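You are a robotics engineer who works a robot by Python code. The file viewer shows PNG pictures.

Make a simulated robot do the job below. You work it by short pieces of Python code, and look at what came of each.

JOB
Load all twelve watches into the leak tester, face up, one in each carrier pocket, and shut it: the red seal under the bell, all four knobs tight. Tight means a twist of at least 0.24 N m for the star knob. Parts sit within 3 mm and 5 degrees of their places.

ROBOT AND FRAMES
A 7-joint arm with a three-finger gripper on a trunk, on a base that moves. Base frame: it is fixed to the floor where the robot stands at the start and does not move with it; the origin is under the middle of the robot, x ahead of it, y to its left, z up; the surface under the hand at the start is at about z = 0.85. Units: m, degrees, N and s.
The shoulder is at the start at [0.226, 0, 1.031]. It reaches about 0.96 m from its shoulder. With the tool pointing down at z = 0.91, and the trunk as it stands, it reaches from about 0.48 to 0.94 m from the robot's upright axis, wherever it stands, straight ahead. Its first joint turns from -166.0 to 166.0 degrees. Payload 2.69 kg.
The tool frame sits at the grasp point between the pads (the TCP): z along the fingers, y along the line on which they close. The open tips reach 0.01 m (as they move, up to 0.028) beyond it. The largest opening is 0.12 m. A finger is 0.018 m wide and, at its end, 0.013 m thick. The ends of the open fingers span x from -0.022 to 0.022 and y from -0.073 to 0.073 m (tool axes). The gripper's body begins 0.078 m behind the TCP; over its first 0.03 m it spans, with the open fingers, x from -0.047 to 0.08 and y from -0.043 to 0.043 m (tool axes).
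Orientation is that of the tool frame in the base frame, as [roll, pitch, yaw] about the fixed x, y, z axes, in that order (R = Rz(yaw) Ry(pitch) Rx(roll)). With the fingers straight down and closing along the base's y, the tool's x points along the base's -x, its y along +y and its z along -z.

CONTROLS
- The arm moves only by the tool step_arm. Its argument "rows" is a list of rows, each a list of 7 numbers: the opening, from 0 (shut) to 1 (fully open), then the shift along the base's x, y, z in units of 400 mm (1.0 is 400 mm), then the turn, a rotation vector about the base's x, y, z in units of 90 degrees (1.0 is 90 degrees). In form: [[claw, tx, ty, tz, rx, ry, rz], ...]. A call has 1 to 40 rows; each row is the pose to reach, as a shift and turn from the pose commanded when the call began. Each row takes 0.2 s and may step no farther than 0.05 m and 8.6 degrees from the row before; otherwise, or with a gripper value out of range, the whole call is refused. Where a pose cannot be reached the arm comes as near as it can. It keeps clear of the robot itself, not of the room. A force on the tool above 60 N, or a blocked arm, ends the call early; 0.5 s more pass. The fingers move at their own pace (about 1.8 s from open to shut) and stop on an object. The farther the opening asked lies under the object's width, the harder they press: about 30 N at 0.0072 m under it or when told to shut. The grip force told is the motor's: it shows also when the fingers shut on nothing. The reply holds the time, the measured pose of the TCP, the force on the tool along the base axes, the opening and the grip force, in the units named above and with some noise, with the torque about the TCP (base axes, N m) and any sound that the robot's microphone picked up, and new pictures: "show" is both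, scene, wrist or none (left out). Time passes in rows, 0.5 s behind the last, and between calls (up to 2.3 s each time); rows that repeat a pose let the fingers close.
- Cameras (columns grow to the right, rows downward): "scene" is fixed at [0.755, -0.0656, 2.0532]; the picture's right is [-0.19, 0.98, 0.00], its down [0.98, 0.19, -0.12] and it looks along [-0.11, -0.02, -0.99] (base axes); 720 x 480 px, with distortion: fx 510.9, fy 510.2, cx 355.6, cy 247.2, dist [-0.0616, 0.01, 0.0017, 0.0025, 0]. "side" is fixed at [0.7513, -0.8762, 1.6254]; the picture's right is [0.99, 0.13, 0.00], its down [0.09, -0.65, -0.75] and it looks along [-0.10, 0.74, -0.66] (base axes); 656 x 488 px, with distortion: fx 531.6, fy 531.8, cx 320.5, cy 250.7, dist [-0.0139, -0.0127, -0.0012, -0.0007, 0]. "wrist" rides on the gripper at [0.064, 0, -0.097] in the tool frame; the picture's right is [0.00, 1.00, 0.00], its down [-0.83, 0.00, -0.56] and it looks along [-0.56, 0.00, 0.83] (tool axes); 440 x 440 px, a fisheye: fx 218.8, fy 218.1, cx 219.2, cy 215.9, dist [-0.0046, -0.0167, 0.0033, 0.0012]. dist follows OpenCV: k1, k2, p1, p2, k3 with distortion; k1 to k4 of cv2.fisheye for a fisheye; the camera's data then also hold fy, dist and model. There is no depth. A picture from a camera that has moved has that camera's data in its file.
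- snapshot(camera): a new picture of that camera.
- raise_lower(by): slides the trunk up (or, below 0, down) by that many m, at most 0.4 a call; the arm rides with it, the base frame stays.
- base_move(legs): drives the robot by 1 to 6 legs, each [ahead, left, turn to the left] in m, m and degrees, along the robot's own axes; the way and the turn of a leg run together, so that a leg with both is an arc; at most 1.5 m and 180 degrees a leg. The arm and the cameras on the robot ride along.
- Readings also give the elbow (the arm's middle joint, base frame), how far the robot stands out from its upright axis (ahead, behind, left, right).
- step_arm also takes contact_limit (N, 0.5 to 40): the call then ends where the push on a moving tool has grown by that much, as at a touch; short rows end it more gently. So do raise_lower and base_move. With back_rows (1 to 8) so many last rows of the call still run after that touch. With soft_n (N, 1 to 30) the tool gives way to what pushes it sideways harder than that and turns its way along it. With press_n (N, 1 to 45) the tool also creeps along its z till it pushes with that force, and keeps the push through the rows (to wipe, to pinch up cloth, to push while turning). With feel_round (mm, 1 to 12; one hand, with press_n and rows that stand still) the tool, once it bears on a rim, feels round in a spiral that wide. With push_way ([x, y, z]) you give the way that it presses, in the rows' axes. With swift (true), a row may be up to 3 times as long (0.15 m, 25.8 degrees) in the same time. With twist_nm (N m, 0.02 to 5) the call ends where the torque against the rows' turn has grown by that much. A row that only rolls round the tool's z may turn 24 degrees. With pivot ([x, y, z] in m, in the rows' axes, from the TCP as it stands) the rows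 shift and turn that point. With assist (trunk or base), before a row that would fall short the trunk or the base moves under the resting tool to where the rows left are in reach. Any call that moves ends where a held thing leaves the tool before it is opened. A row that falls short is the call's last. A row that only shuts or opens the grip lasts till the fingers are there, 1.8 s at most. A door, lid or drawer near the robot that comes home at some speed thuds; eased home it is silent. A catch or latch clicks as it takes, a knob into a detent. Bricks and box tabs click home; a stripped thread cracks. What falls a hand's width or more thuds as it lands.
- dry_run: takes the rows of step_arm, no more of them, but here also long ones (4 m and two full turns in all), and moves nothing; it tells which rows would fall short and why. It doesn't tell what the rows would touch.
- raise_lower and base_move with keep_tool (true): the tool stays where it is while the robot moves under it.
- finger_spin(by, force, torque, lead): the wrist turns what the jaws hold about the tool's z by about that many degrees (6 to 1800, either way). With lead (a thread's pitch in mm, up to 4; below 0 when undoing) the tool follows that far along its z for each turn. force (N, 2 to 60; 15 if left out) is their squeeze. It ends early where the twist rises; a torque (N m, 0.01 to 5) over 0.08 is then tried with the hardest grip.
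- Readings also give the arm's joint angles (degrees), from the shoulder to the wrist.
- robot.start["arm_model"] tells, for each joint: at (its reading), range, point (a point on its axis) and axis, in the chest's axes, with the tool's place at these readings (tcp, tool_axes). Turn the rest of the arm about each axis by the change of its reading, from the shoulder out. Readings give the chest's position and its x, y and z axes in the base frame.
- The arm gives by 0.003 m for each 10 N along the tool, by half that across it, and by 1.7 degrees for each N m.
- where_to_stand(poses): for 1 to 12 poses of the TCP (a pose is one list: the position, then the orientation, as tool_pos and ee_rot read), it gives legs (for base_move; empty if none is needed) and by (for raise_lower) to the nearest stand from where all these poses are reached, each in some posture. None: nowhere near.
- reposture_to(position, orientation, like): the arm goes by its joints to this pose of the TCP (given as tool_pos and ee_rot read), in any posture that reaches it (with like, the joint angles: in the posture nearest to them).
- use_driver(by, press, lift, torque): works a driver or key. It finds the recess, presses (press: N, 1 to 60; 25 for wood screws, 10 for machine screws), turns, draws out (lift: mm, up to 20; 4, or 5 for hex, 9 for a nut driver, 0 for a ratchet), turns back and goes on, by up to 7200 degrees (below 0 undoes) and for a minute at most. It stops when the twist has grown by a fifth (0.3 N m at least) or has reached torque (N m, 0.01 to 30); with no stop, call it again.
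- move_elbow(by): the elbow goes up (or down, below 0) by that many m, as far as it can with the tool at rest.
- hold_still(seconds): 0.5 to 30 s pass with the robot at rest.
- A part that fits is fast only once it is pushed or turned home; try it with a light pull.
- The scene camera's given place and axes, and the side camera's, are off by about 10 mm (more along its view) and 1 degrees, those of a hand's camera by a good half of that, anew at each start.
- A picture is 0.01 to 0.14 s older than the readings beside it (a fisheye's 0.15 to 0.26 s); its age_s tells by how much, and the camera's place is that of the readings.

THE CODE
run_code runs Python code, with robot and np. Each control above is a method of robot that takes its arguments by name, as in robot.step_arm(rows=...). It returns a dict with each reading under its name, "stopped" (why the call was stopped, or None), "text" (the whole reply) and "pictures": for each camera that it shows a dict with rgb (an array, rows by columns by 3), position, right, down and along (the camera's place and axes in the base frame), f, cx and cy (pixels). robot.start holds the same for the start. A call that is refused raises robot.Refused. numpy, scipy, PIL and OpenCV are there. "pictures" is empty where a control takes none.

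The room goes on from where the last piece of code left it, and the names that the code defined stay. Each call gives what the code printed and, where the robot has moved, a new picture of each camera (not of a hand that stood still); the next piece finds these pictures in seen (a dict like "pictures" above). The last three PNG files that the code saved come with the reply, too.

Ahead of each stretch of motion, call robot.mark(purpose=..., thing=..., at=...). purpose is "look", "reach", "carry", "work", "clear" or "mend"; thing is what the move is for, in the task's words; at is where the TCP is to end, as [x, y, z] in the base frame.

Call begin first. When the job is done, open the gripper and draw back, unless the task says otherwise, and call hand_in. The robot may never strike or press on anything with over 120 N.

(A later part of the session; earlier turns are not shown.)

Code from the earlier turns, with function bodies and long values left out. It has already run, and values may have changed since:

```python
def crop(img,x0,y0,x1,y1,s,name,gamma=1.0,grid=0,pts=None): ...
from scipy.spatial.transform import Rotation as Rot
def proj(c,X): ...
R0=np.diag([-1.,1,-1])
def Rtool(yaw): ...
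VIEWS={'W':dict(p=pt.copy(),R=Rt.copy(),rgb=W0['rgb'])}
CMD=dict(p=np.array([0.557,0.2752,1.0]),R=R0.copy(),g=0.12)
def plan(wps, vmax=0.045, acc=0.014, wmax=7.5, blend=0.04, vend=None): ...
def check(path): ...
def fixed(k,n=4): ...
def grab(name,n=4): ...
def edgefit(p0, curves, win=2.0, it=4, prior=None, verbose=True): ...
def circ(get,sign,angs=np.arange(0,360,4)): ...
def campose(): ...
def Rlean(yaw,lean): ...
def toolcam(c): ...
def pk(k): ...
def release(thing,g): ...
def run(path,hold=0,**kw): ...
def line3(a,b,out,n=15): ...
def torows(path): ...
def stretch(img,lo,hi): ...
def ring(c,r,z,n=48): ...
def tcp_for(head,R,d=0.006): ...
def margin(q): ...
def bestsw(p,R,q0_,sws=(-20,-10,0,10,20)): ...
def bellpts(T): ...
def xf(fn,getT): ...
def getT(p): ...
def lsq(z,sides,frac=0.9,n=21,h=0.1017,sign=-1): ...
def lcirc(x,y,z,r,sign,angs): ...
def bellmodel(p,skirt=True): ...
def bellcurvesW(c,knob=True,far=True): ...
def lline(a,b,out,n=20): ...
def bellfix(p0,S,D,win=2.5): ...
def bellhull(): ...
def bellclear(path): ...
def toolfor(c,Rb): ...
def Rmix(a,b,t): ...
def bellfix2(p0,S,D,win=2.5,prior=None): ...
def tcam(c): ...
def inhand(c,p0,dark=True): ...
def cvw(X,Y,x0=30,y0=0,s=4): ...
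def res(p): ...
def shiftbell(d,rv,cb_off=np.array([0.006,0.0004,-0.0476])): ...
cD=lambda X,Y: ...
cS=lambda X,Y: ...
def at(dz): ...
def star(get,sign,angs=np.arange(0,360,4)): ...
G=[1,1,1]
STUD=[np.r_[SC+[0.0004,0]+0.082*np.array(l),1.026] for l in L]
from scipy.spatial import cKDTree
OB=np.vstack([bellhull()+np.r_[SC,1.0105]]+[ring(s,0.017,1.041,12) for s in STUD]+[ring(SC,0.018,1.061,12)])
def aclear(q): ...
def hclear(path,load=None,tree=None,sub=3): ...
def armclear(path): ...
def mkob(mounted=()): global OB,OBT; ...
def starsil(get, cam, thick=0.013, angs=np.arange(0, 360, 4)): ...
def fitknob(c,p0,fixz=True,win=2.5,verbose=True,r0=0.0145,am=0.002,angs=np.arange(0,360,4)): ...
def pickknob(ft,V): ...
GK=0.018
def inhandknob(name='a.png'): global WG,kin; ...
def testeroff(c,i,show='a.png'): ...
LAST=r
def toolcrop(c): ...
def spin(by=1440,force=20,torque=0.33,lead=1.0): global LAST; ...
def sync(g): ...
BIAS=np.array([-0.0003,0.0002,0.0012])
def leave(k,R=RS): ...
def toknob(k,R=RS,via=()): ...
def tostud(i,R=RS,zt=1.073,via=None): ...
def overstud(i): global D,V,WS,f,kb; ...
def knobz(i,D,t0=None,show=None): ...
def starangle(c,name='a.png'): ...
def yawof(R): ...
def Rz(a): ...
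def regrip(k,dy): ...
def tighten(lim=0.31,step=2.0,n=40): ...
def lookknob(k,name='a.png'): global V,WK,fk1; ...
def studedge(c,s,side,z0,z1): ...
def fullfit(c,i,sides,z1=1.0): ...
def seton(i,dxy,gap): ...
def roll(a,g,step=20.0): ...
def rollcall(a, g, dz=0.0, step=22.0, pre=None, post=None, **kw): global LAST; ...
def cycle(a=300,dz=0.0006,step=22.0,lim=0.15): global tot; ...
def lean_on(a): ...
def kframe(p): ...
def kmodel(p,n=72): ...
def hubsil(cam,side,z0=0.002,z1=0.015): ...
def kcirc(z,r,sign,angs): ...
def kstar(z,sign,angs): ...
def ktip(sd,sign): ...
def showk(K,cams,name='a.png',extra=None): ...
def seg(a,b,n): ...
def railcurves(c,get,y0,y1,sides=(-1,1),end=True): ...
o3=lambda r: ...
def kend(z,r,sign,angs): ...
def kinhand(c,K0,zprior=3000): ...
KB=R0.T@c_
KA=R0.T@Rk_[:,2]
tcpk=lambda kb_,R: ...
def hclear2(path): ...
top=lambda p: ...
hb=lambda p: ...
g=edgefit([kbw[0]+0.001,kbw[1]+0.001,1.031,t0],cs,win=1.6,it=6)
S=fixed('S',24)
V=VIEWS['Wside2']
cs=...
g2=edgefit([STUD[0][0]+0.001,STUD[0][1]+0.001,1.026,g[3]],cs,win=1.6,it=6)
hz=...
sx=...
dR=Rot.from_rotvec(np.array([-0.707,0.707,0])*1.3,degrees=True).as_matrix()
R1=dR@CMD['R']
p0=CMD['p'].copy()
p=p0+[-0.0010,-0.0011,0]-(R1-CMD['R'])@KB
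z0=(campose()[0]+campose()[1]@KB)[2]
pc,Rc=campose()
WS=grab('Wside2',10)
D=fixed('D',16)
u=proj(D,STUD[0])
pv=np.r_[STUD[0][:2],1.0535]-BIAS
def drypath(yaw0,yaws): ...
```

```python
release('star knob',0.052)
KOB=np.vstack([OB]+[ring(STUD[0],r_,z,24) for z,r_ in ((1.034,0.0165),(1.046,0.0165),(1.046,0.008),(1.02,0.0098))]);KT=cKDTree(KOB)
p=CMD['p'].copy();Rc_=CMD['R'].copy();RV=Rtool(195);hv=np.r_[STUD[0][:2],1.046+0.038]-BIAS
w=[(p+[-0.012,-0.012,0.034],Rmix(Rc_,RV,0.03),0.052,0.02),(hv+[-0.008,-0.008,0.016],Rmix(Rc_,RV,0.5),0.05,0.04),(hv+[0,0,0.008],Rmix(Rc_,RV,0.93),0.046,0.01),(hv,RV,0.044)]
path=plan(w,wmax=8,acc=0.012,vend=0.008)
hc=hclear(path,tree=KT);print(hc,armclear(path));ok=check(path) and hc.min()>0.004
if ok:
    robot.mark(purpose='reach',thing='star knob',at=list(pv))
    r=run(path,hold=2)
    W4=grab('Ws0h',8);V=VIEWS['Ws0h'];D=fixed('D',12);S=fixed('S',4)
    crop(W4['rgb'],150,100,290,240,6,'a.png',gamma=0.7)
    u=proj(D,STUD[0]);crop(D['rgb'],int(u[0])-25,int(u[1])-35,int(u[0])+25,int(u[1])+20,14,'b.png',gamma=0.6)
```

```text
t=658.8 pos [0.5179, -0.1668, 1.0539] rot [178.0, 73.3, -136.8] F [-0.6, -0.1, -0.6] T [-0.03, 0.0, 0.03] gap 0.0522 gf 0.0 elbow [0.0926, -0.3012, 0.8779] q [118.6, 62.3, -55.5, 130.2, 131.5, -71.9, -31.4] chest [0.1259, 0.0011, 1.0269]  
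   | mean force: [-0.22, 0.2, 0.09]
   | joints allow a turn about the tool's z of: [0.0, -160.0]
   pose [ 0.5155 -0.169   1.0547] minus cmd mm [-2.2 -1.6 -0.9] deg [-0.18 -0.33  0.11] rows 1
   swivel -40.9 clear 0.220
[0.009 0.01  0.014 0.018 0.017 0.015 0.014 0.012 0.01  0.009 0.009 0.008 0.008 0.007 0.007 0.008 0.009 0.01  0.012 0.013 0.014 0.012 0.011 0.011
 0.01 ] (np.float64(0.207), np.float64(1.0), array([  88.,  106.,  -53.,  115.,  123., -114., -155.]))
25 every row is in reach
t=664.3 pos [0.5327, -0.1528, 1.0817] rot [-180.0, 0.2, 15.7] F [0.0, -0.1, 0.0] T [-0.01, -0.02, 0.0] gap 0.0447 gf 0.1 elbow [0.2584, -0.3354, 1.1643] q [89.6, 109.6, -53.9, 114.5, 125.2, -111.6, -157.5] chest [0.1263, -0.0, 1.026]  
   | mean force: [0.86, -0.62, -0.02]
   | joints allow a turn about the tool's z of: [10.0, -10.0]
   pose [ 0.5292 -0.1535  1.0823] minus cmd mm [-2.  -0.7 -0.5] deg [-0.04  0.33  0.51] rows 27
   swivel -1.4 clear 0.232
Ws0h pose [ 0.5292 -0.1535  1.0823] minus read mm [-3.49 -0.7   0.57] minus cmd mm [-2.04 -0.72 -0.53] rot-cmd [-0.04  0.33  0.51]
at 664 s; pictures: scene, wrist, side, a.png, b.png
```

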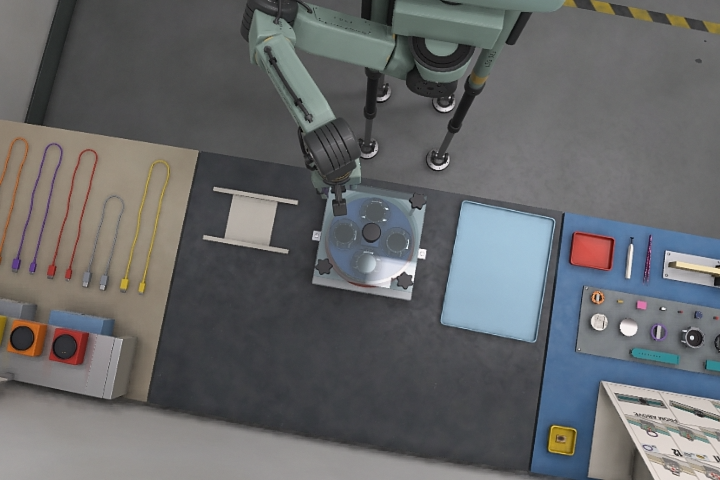

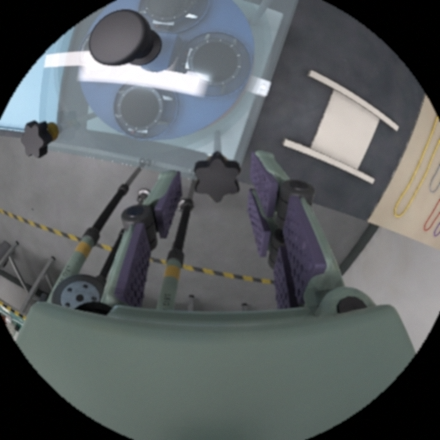

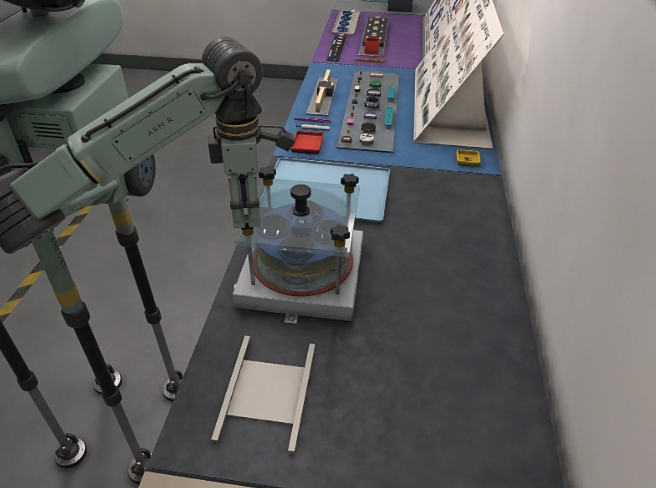

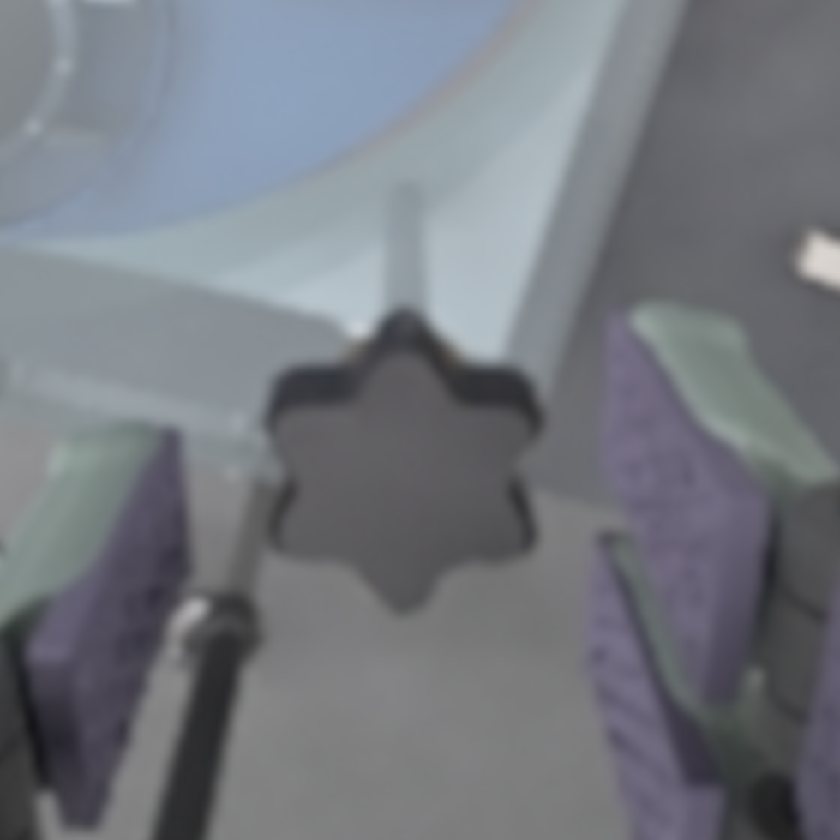

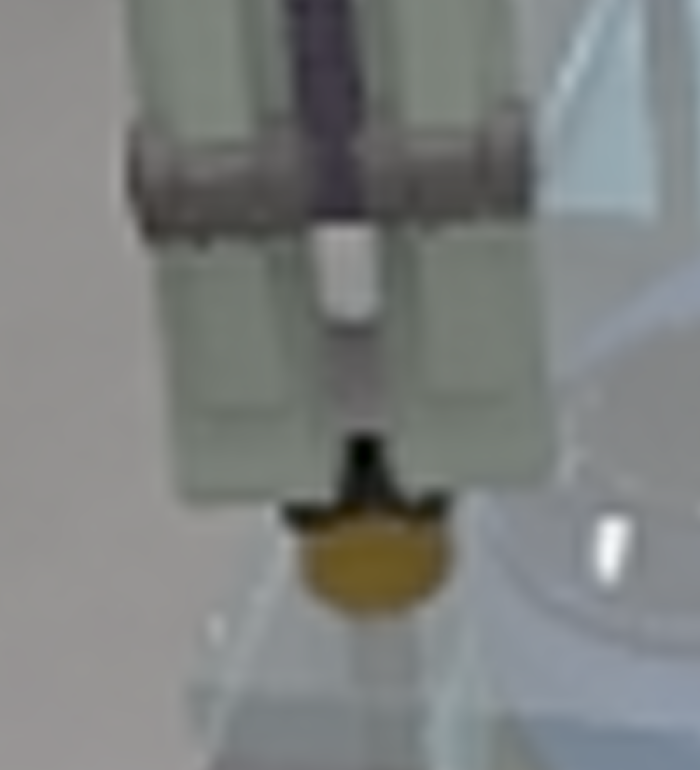

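```python
T=toolcam(W4);f=testeroff(W4,0)
zk=-(V['p'][2]-(1.0455+0.002))
k0=fitknob(T,[0,0.0008,zk,0],False);k1=fitknob(T,[0,0.0008,zk,0],True);print(np.round(k0[:3]*1000,1),np.round(k1[:3]*1000,1),np.degrees(k1[3]))
k=0.5*(k0+k1);y0=yawof(CMD['R']);ym=yawof(V['R'])
R1=Rot.from_rotvec([0.04,-0.2,0],degrees=True).as_matrix()@Rz(np.degrees(k[3])+0.5)@CMD['R']
pg=CMD['p']+V['R']@R0.T@(k[:3]-[0.0002,-0.0003,-0.0078])
robot.mark(purpose='reach',thing='star knob',at=list(pg))
pm=pg.copy();pm[2]=CMD['p'][2]-0.007
run(plan([(pm,R1,0.043,0.004),(pg,R1,0.041)],acc=0.008,vend=0.005),hold=1)
W4=grab('Ws0i',8);k3=fitknob(toolcam(W4),[0,0,-0.0075,0],False);print('before closing',np.round(k3[:3]*1000,1),np.degrees(k3[3]))
crop(W4['rgb'],150,110,290,250,6,'a.png',gamma=0.7)
for a in (300,240,180): print(a,robot.dry_run(rows=roll(a,GK))['text'])
```

```text
[-0.0029 -0.0034  0.0027] n [33, 21, 27] mad px [0.1, 1.0, 0.1]
[ 0.0005  0.0009 -0.0333  0.0086] n [49, 21] mad px [0.39, 0.36]
[ 0.0012  0.0007 -0.0347  0.0103] n [49, 21] mad px [0.33, 0.33]
[  0.5   0.9 -33.3] [  1.2   0.7 -34.7] 0.5929347051480294
t=665.4 pos [0.5293, -0.1517, 1.0559] rot [-180.0, -0.4, 16.5] F [-0.4, 0.3, -0.2] T [-0.02, 0.0, 0.01] gap 0.0415 gf 0.0 elbow [0.251, -0.3381, 1.1549] q [90.5, 106.7, -55.5, 118.3, 122.7, -109.6, -157.5] chest [0.1262, -0.0011, 1.0284]  
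   | joints allow a turn about the tool's z of: [20.0, -10.0]
   pose [ 0.5298 -0.1549  1.0581] minus cmd mm [-1.  -0.8  1.5] deg [ 0.04 -0.15  0.47] rows 5
   swivel -2.3 clear 0.211
Ws0i pose [ 0.5298 -0.1549  1.0581] minus read mm [ 0.46 -3.18  2.2 ] minus cmd mm [-0.99 -0.82  1.5 ] rot-cmd [ 0.04 -0.15  0.47]
[-0.0007  0.0006 -0.0096 -0.0128] n [47, 26] mad px [0.33, 0.7]
before closing [-0.7  0.6 -9.6] -0.7333007478416044
300 every row is in reach
240 every row is in reach
180 every row is in reach
at 665 s; pictures: scene, wrist, side, a.png
```

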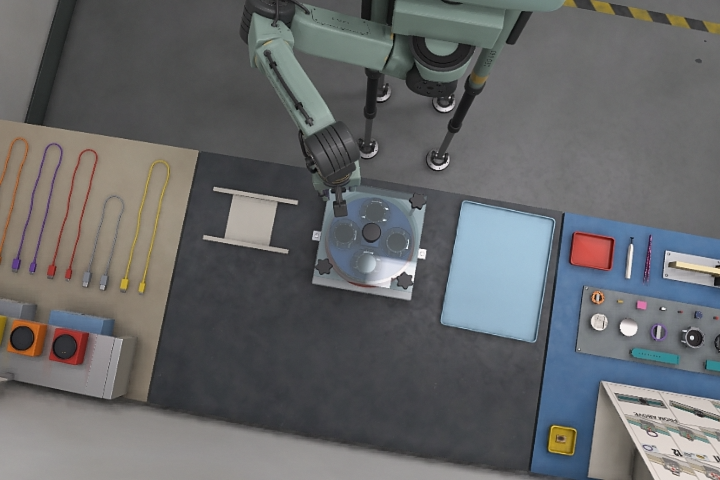

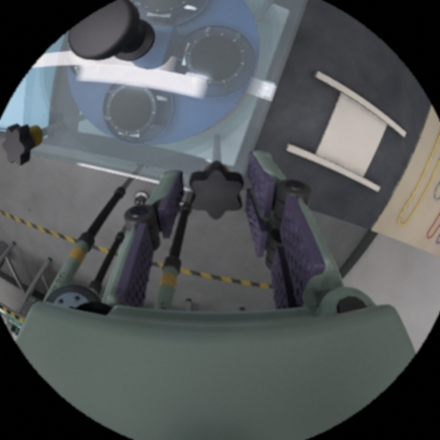

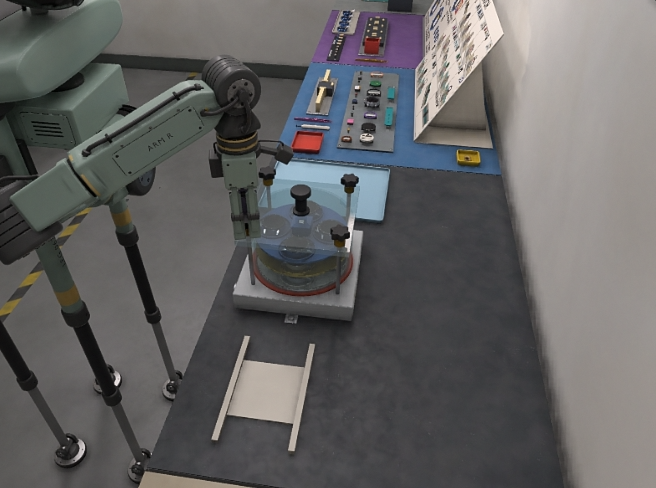

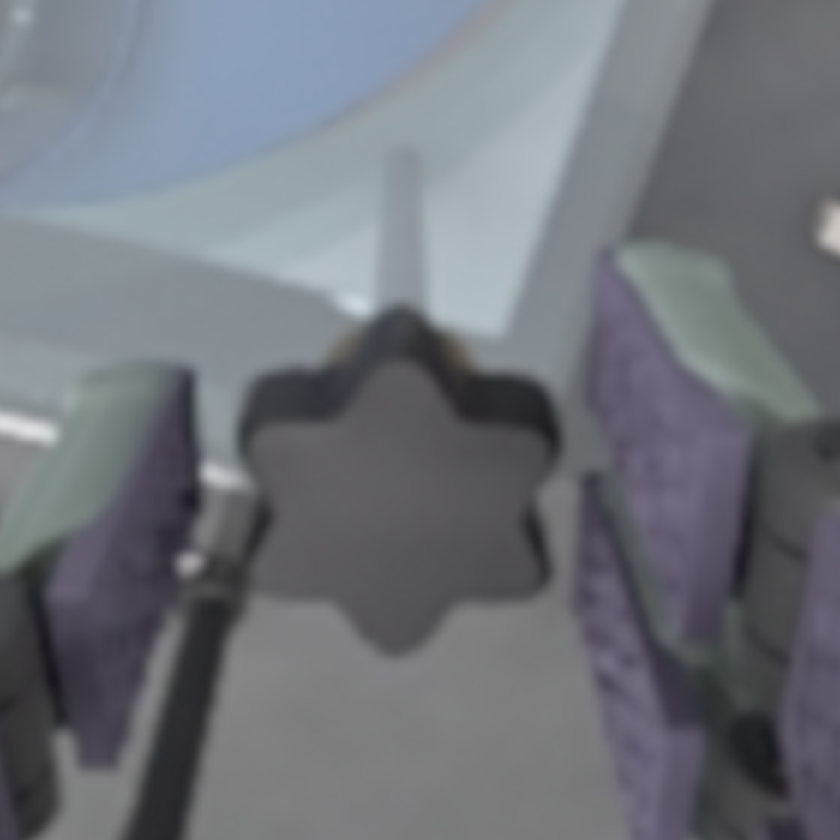

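```python
pg=CMD['p']+VIEWS['Ws0i']['R']@R0.T@np.array([-0.0007,0.0008,-0.0018])
robot.mark(purpose='reach',thing='star knob',at=list(pg))
run([(pg,CMD['R'],0.041),(pg,CMD['R'],GK)],hold=1)
robot.mark(purpose='work',thing='star knob',at=list(CMD['p']-[0,0,0.003]))
q7=LAST['joint angles'][6];r=rollcall(300,GK,0.001,step=20,twist_nm=0.15);tot=r['joint angles'][6]-q7
D=fixed('D',16);u=proj(D,STUD[0]);print('knob 0',knobz(0,D))
crop(D['rgb'],int(u[0])-20,int(u[1])-25,int(u[0])+20,int(u[1])+22,16,'b.png',gamma=0.8,pts=proj(D,ring(STUD[0],0.0098,1.0105,24)))
```

```text
t=666.9 pos [0.5321, -0.1529, 1.0539] rot [-179.9, -0.4, 16.5] F [-0.8, 3.9, 0.8] T [-0.01, 0.01, 0.04] gap 0.0311 gf 30.0 elbow [0.2519, -0.3372, 1.1478] q [90.4, 106.4, -55.8, 118.3, 122.5, -109.5, -157.7] chest [0.1262, -0.0009, 1.0284]  
   | mean force: [-0.94, 3.34, -0.06]
   | joints allow a turn about the tool's z of: [20.0, -10.0]
   pose [ 0.5305 -0.1541  1.0547] minus cmd mm [-1.2  0.6 -0.1] deg [ 0.25 -0.09  0.49] rows 3
   swivel -2.5 clear 0.209
t=670.7 pos [0.5322, -0.1528, 1.0536] rot [180.0, -0.3, 76.8] F [-0.1, 2.5, 1.3] T [0.15, 0.03, 0.05] gap 0.0311 gf 29.3 elbow [0.2305, -0.3272, 1.182] q [94.4, 112.5, -58.8, 118.2, 125.7, -103.7, 137.9] chest [0.1269, 0.001, 1.0273]  
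   | joints allow a turn about the tool's z of: [0.0, -310.0]
   rolled 295.6 cam z 1.0553
knob 0 [ 0.5312 -0.1526  1.0145  0.0098]
at 671 s; pictures: scene, wrist, side, b.png
```

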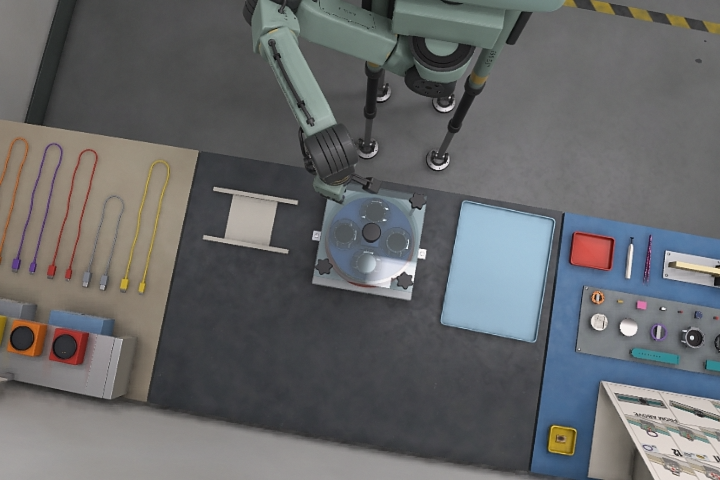

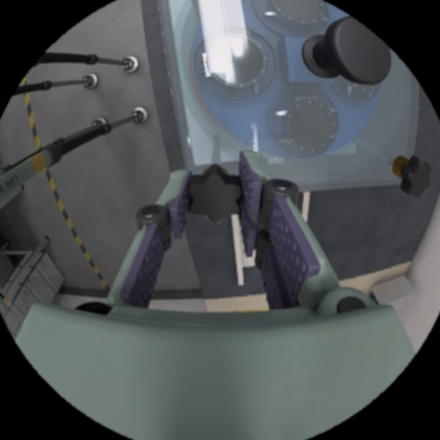

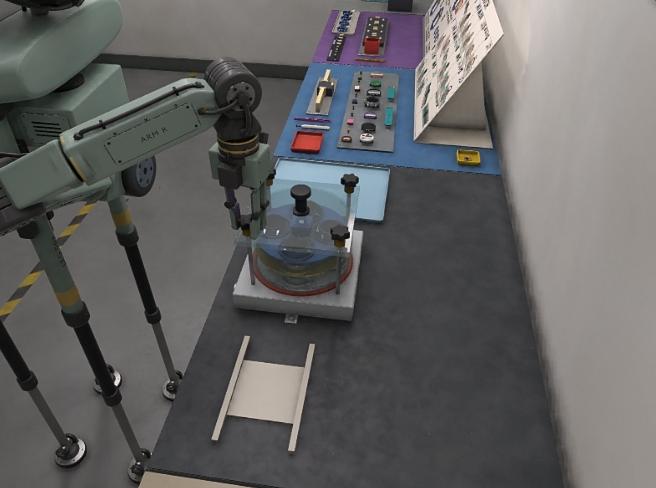

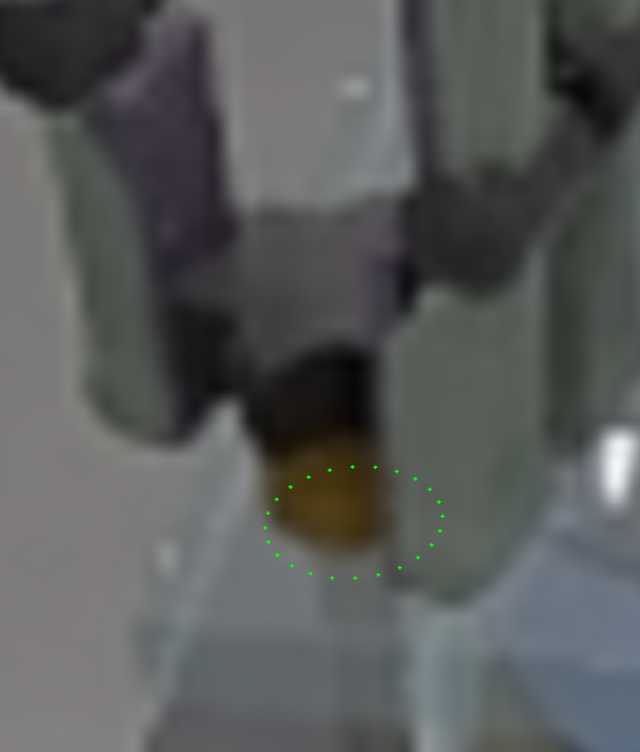

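```python
def cycle(a=300,dz=0.0007,step=22.0,lim=0.15,sh=0.0):
    global tot
    robot.mark(purpose='work',thing='star knob',at=list(CMD['p']-[0,0,dz]))
    r=rollcall(-a,0.042,sh,pre=0.042,post=GK)
    if r['stopped']: return r
    q7=r['joint angles'][6];r=rollcall(a,GK,dz,step=step,twist_nm=lim);tot+=r['joint angles'][6]-q7;print('   total',round(tot));return r
for j in range(3):
    r=cycle(sh=[0,0.0005,0] if j==0 else 0.0)
    if r['stopped']: break
    print('   knob 0',knobz(0,fixed('D',8)))
D=fixed('D',16)
crop(D['rgb'],int(u[0])-20,int(u[1])-25,int(u[0])+20,int(u[1])+22,16,'b.png',gamma=0.8,pts=proj(D,ring(STUD[0],0.0098,1.0105,24)))
```

```text
t=675.4 pos [0.5313, -0.154, 1.0525] rot [-180.0, -0.3, 16.4] F [-0.5, 2.3, 1.0] T [0.01, -0.02, 0.02] gap 0.0307 gf 28.0 elbow [0.248, -0.3386, 1.1511] q [90.8, 107.0, -56.2, 118.4, 122.6, -108.9, -158.1] chest [0.127, 0.001, 1.0271]  
   | joints allow a turn about the tool's z of: [20.0, -10.0]
   rolled -296.0 cam z 1.0525
t=679.0 pos [0.5309, -0.1549, 1.0516] rot [-179.9, -0.4, 76.5] F [-0.1, 2.3, -0.1] T [-0.05, -0.08, 0.04] gap 0.0307 gf 29.8 elbow [0.2347, -0.3281, 1.1748] q [93.9, 111.5, -58.5, 118.4, 125.2, -104.4, 138.9] chest [0.1273, 0.0009, 1.0268]  
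   | joints allow a turn about the tool's z of: [0.0, -310.0]
   rolled 297.0 cam z 1.0530
   total 593
   knob 0 [ 0.5313 -0.1526  1.0136  0.0098]
t=683.5 pos [0.5307, -0.1539, 1.0519] rot [-179.9, -0.2, 16.8] F [-0.4, 0.9, 0.6] T [0.03, 0.01, 0.07] gap 0.0312 gf 26.4 elbow [0.2545, -0.3388, 1.1438] q [89.9, 105.7, -55.6, 118.5, 122.0, -110.2, -157.4] chest [0.127, 0.001, 1.0277]  
   | joints allow a turn about the tool's z of: [30.0, -10.0]
   rolled -296.3 cam z 1.0537
t=687.2 pos [0.531, -0.1528, 1.051] rot [180.0, -0.1, 76.6] F [-0.7, 2.3, 0.2] T [0.01, -0.03, 0.05] gap 0.0312 gf 29.6 elbow [0.2335, -0.3291, 1.1776] q [94.1, 111.8, -58.8, 118.5, 125.2, -104.1, 138.5] chest [0.127, 0.001, 1.0271]  
   | joints allow a turn about the tool's z of: [0.0, -310.0]
   rolled 295.9 cam z 1.0514
   total 888
   knob 0 [ 0.5313 -0.1526  1.0127  0.0098]
t=691.7 pos [0.5316, -0.1525, 1.0506] rot [-180.0, -0.1, 16.8] F [-1.0, 0.5, -0.1] T [-0.02, -0.04, 0.03] gap 0.0312 gf 25.9 elbow [0.2554, -0.3417, 1.1495] q [90.1, 106.2, -55.9, 118.5, 122.2, -109.7, -157.7] chest [0.1271, 0.0008, 1.0274]  
   | joints allow a turn about the tool's z of: [20.0, -10.0]
   rolled -296.2 cam z 1.0530
t=695.3 pos [0.5305, -0.1528, 1.0494] rot [-179.9, -0.2, 76.4] F [-2.7, 1.5, 0.4] T [-0.07, -0.06, 0.01] gap 0.0312 gf 30.0 elbow [0.233, -0.3257, 1.1828] q [94.4, 112.5, -59.2, 118.6, 125.5, -103.4, 138.4] chest [0.1268, 0.001, 1.0276]  
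   | joints allow a turn about the tool's z of: [0.0, -310.0]
   rolled 296.1 cam z 1.0511
   total 1185
   knob 0 [ 0.5313 -0.1526  1.0117  0.0098]
at 695 s; pictures: scene, wrist, side, b.png
```

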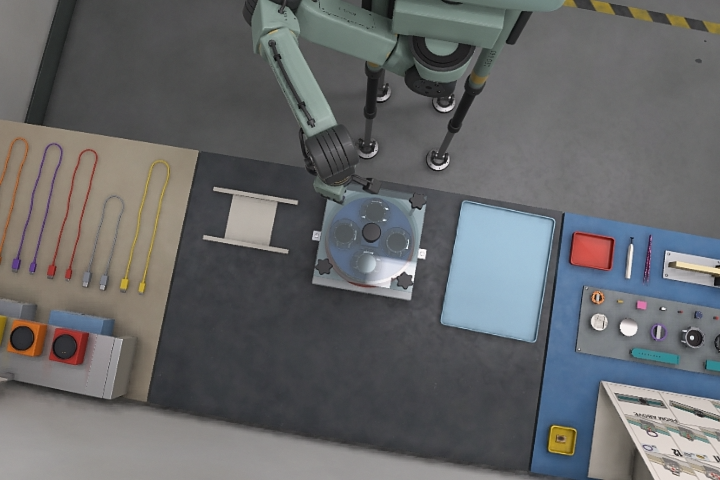

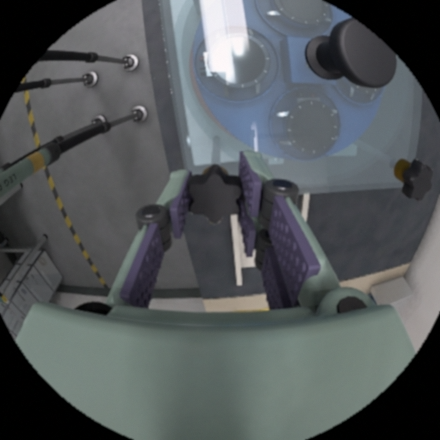

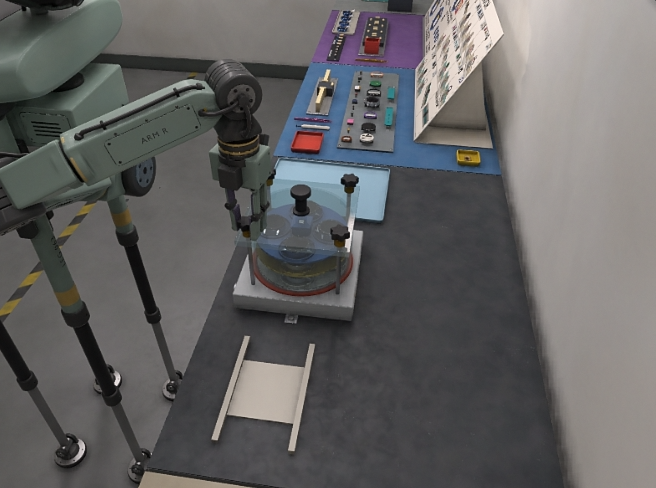

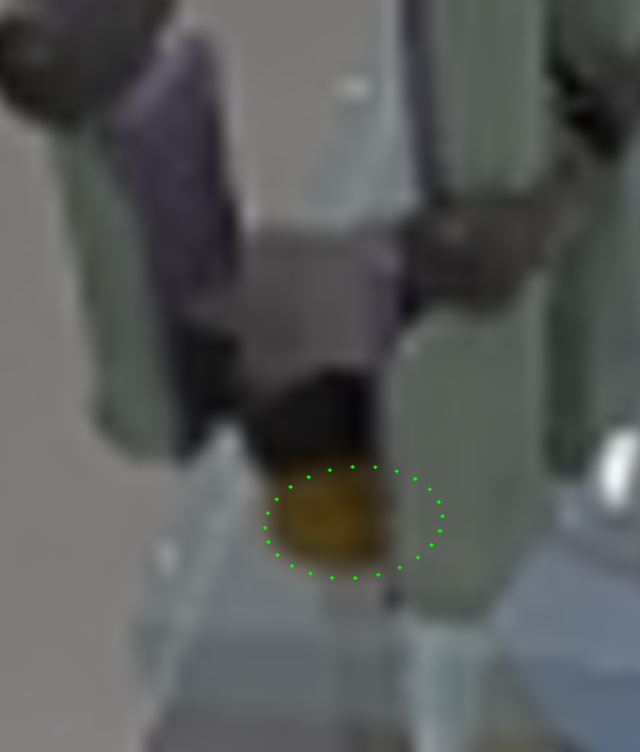

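```python
robot.mark(purpose='work',thing='star knob',at=list(CMD['p']-[0,0,0.0007]))
r=rollcall(-300,0.042,0.0,pre=0.042,post=GK)
r=rollcall(210,GK,0.0006,step=14,twist_nm=0.13)
t0=r['torque'][2];print('twist now',t0,r['stopped'])
r=tighten(0.33-max(0,t0-0.04) if not r['stopped'] else 0.33-t0,2.0,40)
print('knob 0',knobz(0,fixed('D',8)))
```

```text
t=700.2 pos [0.5319, -0.1528, 1.0495] rot [179.9, -0.2, 16.8] F [-0.6, 1.7, 0.5] T [0.02, 0.01, 0.01] gap 0.0312 gf 26.6 elbow [0.2461, -0.3375, 1.1552] q [91.1, 107.6, -56.9, 118.5, 122.8, -108.2, -158.6] chest [0.127, 0.0009, 1.0275]  
   | joints allow a turn about the tool's z of: [20.0, -10.0]
   rolled -297.0 cam z 1.0514
t=704.0 pos [0.5289, -0.1536, 1.0491] rot [-179.7, -0.2, 166.4] F [-5.6, -0.1, 0.8] T [-0.02, -0.09, 0.03] gap 0.0312 gf 30.1 elbow [0.2323, -0.3298, 1.1776] q [94.0, 111.9, -58.9, 118.7, 125.2, -104.3, 48.9] chest [0.1267, 0.0008, 1.0268]  
   | joints allow a turn about the tool's z of: [0.0, -220.0]
   rolled 207.5 cam z 1.0493
twist now 0.03 None
t=710.8 pos [0.5304, -0.152, 1.0496] rot [-179.9, -0.6, 119.6] F [-1.5, 0.9, 0.3] T [0.18, -0.49, -0.02] gap 0.0306 gf 29.8 elbow [0.2342, -0.3284, 1.1828] q [94.1, 111.8, -59.2, 118.8, 125.3, -103.8, 95.6] chest [0.1258, 0.0002, 1.0298] STOP stopped in row 24: the torque grew by the amount asked; the commanded pose is now the measured one
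   | joints allow a turn about the tool's z of: [0.0, -270.0]
   | stopped in row 24: the torque grew by the amount asked; the commanded pose is now the measured one
   pose [ 0.53   -0.1541  1.0512] minus cmd mm [-1.6  0.   0.3] deg [0.15 0.33 0.02] rows 40
   swivel 5.6 clear 0.209
turned 47.0 torque [0.18, -0.49, -0.02]
stopped in row 24: the torque grew by the amount asked; the commanded pose is now the measured one
knob 0 [ 0.5314 -0.1526  1.0108  0.0098]
at 711 s; pictures: scene, wrist, side
```

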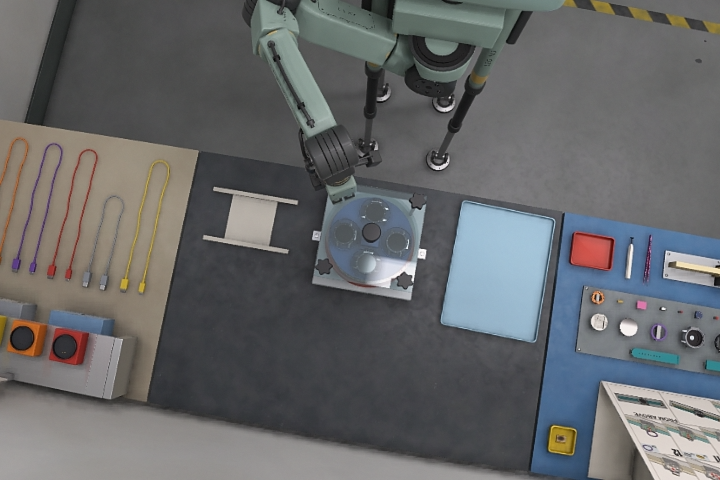

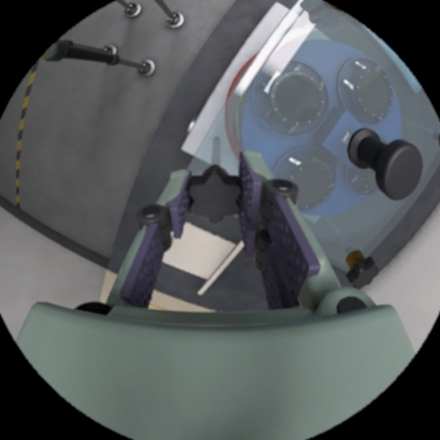

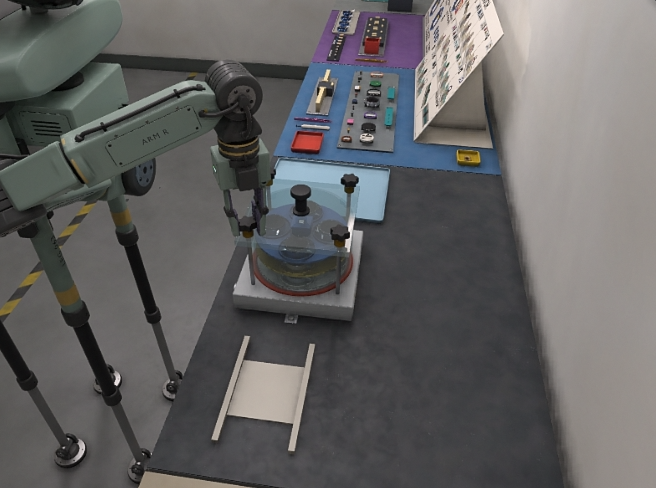

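```python
sync(GK)
robot.mark(purpose='work',thing='star knob',at=list(CMD['p']))
for j in range(3):
    y0=yawof(campose()[1]);t=lean_on(1.1 if j==0 else 0.6);print('twist',t,'moved',round(y0-yawof(campose()[1]),2))
    if t>=0.29: break
```

```text
t=711.5 pos [0.5304, -0.152, 1.0496] rot [-180.0, -0.5, 119.1] F [2.0, 0.1, 0.7] T [-0.26, 0.34, 0.33] gap 0.0306 gf 29.7 elbow [0.2326, -0.3307, 1.1792] q [94.2, 111.8, -59.2, 118.8, 125.3, -103.7, 95.9] chest [0.1258, 0.0002, 1.0298]  
   | joints allow a turn about the tool's z of: [0.0, -270.0]
   rolled 0.3 cam z 1.0510
twist 0.33 moved 0.38
at 711 s; pictures: scene, wrist, side
```

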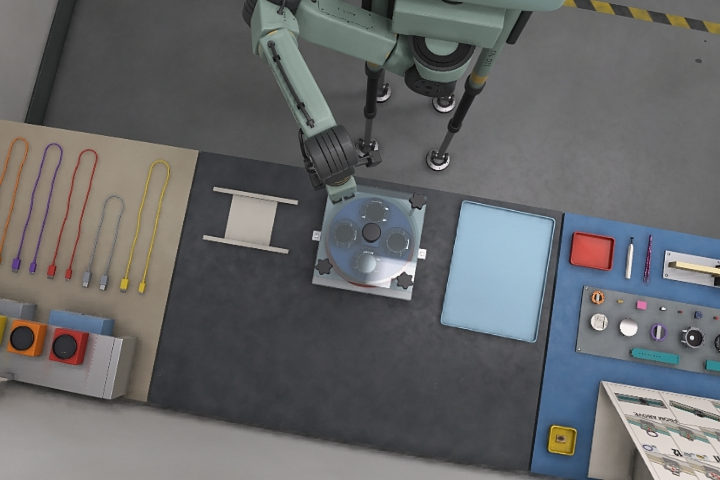

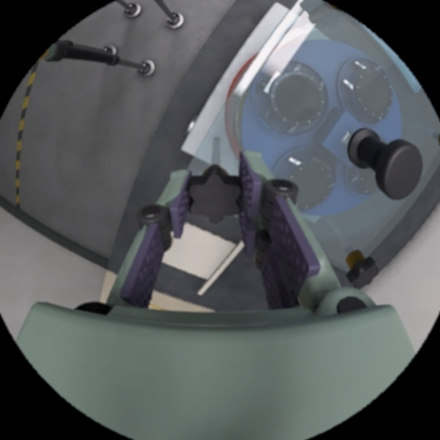

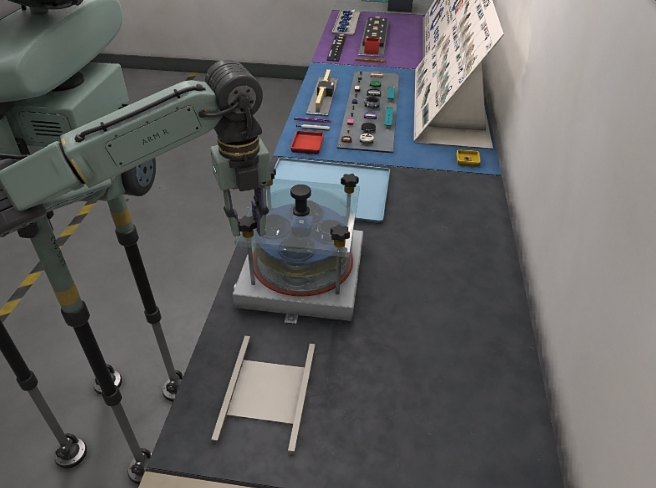

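```python
release('star knob',0.044);mkob([0,1,2,3])
p=CMD['p'].copy();R1=Rtool(-13.8);hv=np.r_[STUD[1][:2],1.042+0.038]-BIAS
path=plan([(np.r_[p[:2],1.092],None,0.044,0.016),(np.r_[hv[:2],1.094],R1,0.044,0.016),(hv,R1,0.044)],vend=0.008)
hc=hclear(path);print(hc,armclear(path));ok=check(path) and hc[2:].min()>0.007
print(np.round([q[0]-CMD['p'] for q in path[:3]],4))
if ok:
    robot.mark(purpose='reach',thing='star knob',at=list(np.r_[STUD[1][:2],1.049]))
    run(path,hold=2)
    W4=grab('Ws1h',8);V=VIEWS['Ws1h'];T=toolcam(W4);zk=-(V['p'][2]-0.002-1.042)
    k0=fitknob(T,[0,0,zk,0],False,win=3.5);k1=fitknob(T,[0,0,zk,0],True,win=3.5);k=0.5*(k0+k1);print(np.round(k0[:3]*1000,1),np.round(k1[:3]*1000,1),np.degrees(k[3]))
    crop(W4['rgb'],150,100,290,240,6,'a.png',gamma=0.7,pts=proj(T,np.vstack([star(lambda p:(p[0],p[1],p[2]-dz,0.0145,0.002,p[3]),1)(k)[0] for dz in (0,0.013)])))
```

```text
t=712.1 pos [0.5304, -0.1519, 1.0496] rot [-179.9, -0.5, 118.8] F [-0.3, 0.3, 0.6] T [0.01, 0.0, 0.03] gap 0.0437 gf 0.0 elbow [0.2302, -0.3285, 1.1794] q [94.2, 111.9, -59.3, 118.8, 125.4, -103.6, 96.3] chest [0.1258, 0.0002, 1.0298]  
   | mean force: [0.04, -0.2, 0.28]
   | joints allow a turn about the tool's z of: [0.0, -270.0]
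   pose [ 0.5312 -0.1536  1.0504] minus cmd mm [ 0.8 -0.4  0.6] deg [-0.1  -0.    0.19] rows 1
   swivel 5.7 clear 0.208
[0.005 0.005 0.013 0.022 0.023 0.023 0.024 0.023 0.023 0.023 0.014 0.01 ] (np.float64(0.141), np.float64(1.9), array([  65.,  110.,  -67.,   87.,  111., -112.,   44.]))
12 every row is in reach
[[0.     0.     0.0079]
 [0.0001 0.     0.029 ]
 [0.0165 0.     0.0424]]
t=715.0 pos [0.6957, -0.1527, 1.0786] rot [179.8, -0.3, 166.3] F [0.3, -0.6, -0.2] T [-0.01, 0.01, -0.03] gap 0.0437 gf 0.0 elbow [0.3935, -0.288, 1.1663] q [65.3, 110.7, -67.8, 86.8, 111.3, -112.0, 43.7] chest [0.1254, 0.0006, 1.0294]  
   | mean force: [0.14, 0.05, -0.51]
   | joints allow a turn about the tool's z of: [100.0, -210.0]
   pose [ 0.6967 -0.1526  1.078 ] minus cmd mm [ 1.5  0.2 -0.8] deg [ 0.11  0.25 -0.21] rows 14
   swivel -0.9 clear 0.170
Ws1h pose [ 0.6967 -0.1526  1.078 ] minus read mm [ 1.04  0.11 -0.6 ] minus cmd mm [ 1.48  0.19 -0.8 ] rot-cmd [ 0.11  0.25 -0.21]
[-0.0003 -0.002  -0.0375 -0.0115] n [47, 21] mad px [0.13, 0.24]
[-0.0003 -0.002  -0.0374 -0.0117] n [47, 21] mad px [0.13, 0.25]
[ -0.3  -2.  -37.5] [ -0.3  -2.  -37.4] -0.6653889599251291
at 715 s; pictures: scene, wrist, side, a.png
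```

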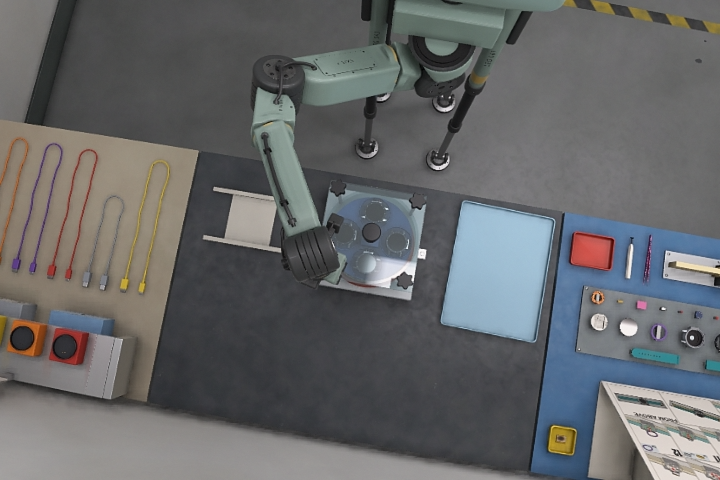

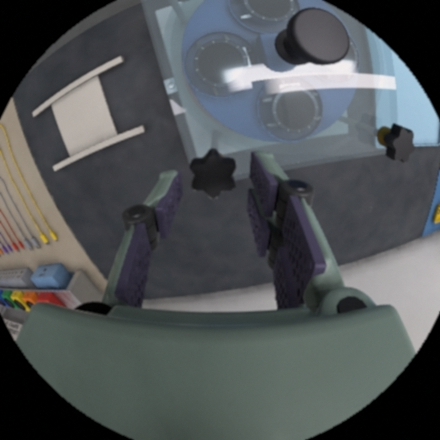

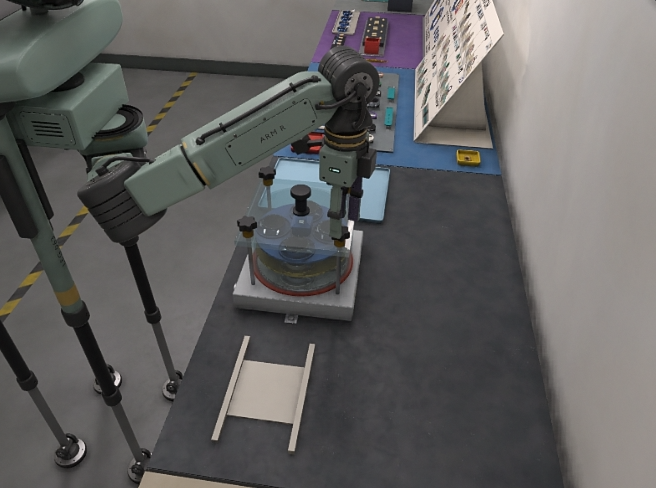

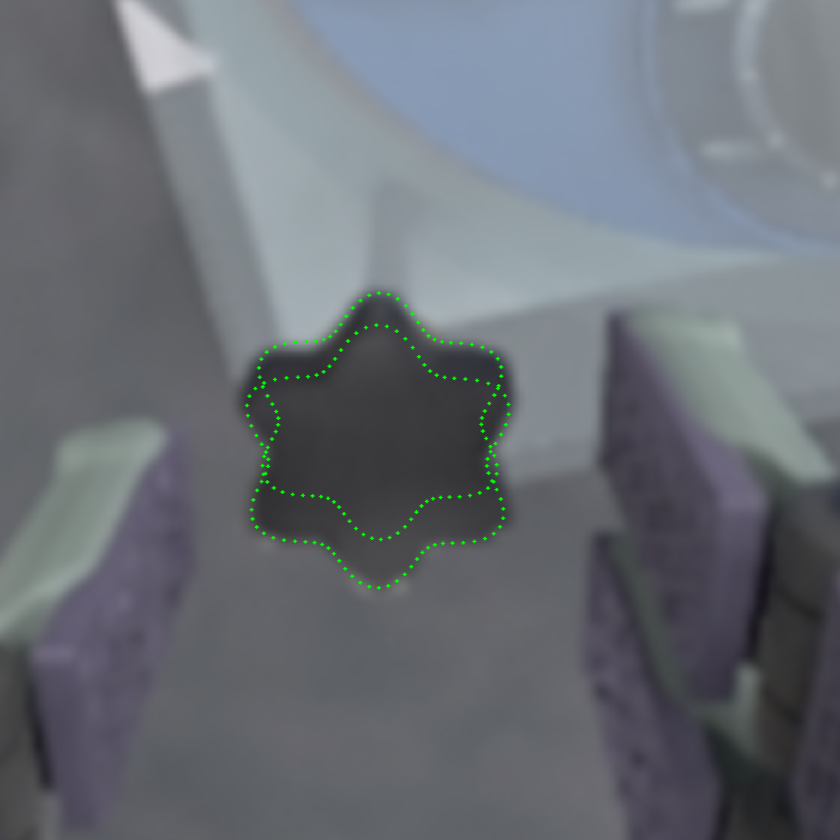

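```python
print(CMD['p'], yawof(CMD['R']), {kk:CMD[kk] for kk in CMD if kk not in('p','R')})
print(k, GK)
pg=CMD['p']+V['R']@R0.T@(k[:3]-np.array([0.0002,-0.0003,-0.0075]))
print(pg)
```

```text
[ 0.6953 -0.1528  1.0788] -13.800000000000002 {'g': np.float64(0.044)}
[-0.0003 -0.002  -0.0375 -0.0116] 0.018
[ 0.6942 -0.1542  1.0488]
at 715 s; pictures: none, as the robot has not moved
```

```python
robot.mark(purpose='reach',thing='star knob',at=list(pg))
pm=np.array([pg[0],pg[1],CMD['p'][2]-0.007])
r=run(plan([(pm,None,0.043,0.004),(pg,None,0.041)],acc=0.008,vend=0.005))
print(r['text'])
if not r['stopped']:
    r=run([(pg,CMD['R'],GK)],hold=1)
    print(r['text'])
```

```text
t=716.5 pos [0.694, -0.1547, 1.0477] rot [179.8, -0.3, 166.3] F [-0.9, 0.2, -0.6] T [0.02, 0.01, 0.01] gap 0.0416 gf 0.0 elbow [0.3832, -0.2942, 1.1657] q [67.7, 110.8, -71.8, 90.7, 112.3, -106.9, 43.5] chest [0.1257, 0.0009, 1.0286]  
   | joints allow a turn about the tool's z of: [80.0, -210.0]
   pose [ 0.6962 -0.1534  1.0491] minus cmd mm [2.  0.8 0.2] deg [0.14 0.2  0.02] rows 5
   swivel 3.1 clear 0.180
clock: 716.5
tool_pos: [0.694, -0.1547, 1.0477]
ee_rot: [179.8, -0.3, 166.3]
force: [-0.9, 0.2, -0.6]
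torque: [0.02, 0.01, 0.01]
finger_gap: 0.0416
grasp_force: 0.0
joint angles: [67.7, 110.8, -71.8, 90.7, 112.3, -106.9, 43.5]
elbow: [0.3832, -0.2942, 1.1657]
joints allow a turn about the tool's z of: [80.0, -210.0]
trunk travel left (down, up): [-0.606, 0.007]
robot x, y, heading: [-0.0013, -0.0004, 0.1]
stands out: [0.745, 0.306, 0.306, 0.366]
chest position: [0.1257, 0.0009, 1.0286]
chest axes: [[1.0, 0.0, 0.0002], [0.0, 1.0, -0.0001], [-0.0002, 0.0001, 1.0]]
t=717.4 pos [0.694, -0.1544, 1.0477] rot [179.9, -0.3, 166.2] F [-0.1, 0.2, 0.1] T [0.27, 0.17, 0.04] gap 0.0308 gf 29.7 elbow [0.3832, -0.2942, 1.1657] q [67.7, 110.8, -71.7, 90.8, 112.3, -106.9, 43.6] chest [0.1258, 0.001, 1.0286]  
   | mean force: [0.43, 0.14, 0.2]
   | joints allow a turn about the tool's z of: [80.0, -210.0]
   pose [ 0.6962 -0.1531  1.0492] minus cmd mm [2.  1.1 0.3] deg [0.17 0.17 0.03] rows 2
   swivel 3.0 clear 0.180
clock: 717.4
tool_pos: [0.694, -0.1544, 1.0477]
ee_rot: [179.9, -0.3, 166.2]
force: [-0.1, 0.2, 0.1]
mean force: [0.43, 0.14, 0.2]
torque: [0.27, 0.17, 0.04]
finger_gap: 0.0308
grasp_force: 29.7
joint angles: [67.7, 110.8, -71.7, 90.8, 112.3, -106.9, 43.6]
elbow: [0.3832, -0.2942, 1.1657]
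joints allow a turn about the tool's z of: [80.0, -210.0]
trunk travel left (down, up): [-0.606, 0.007]
robot x, y, heading: [-0.0013, -0.0004, 0.1]
stands out: [0.745, 0.306, 0.306, 0.366]
chest position: [0.1258, 0.001, 1.0286]
chest axes: [[1.0, 0.0, 0.0], [0.0, 1.0, -0.0001], [0.0, 0.0001, 1.0]]
at 717 s; pictures: scene, wrist, side
```

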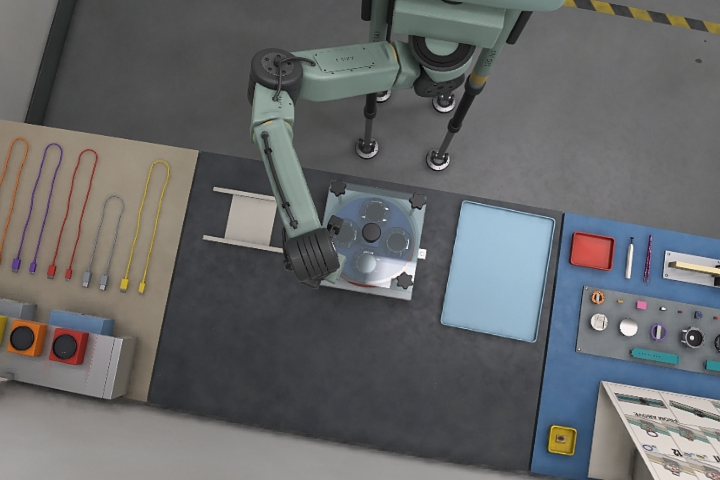

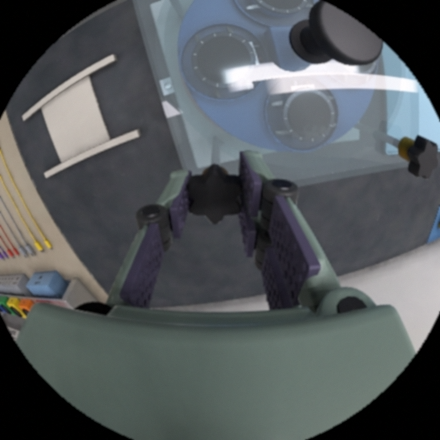

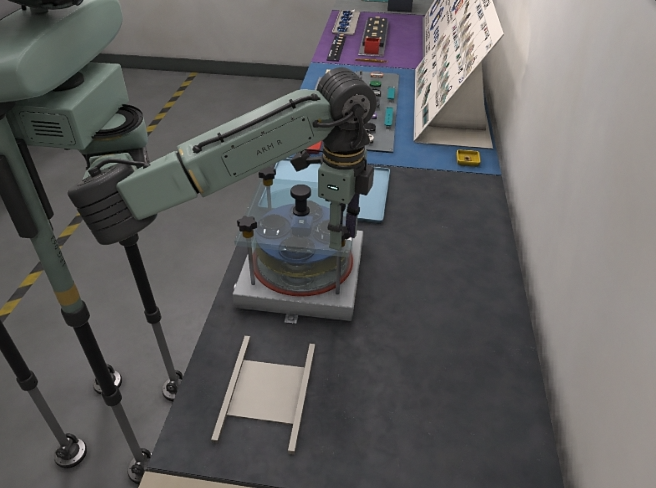

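```python
robot.mark(purpose='work',thing='star knob',at=list(CMD['p']))
t=lean_on(1.1);print(t)
```

```text
t=718.1 pos [0.694, -0.1543, 1.0477] rot [179.9, -0.4, 166.3] F [-0.2, 0.0, -0.2] T [0.37, -0.14, 0.48] gap 0.0308 gf 29.8 elbow [0.3832, -0.2942, 1.1657] q [67.7, 110.8, -71.7, 90.8, 112.3, -106.9, 43.7] chest [0.1258, 0.0008, 1.0286]  
   | joints allow a turn about the tool's z of: [80.0, -220.0]
   rolled 0.1 cam z 1.0491
0.48
at 718 s; pictures: scene, wrist, side
```

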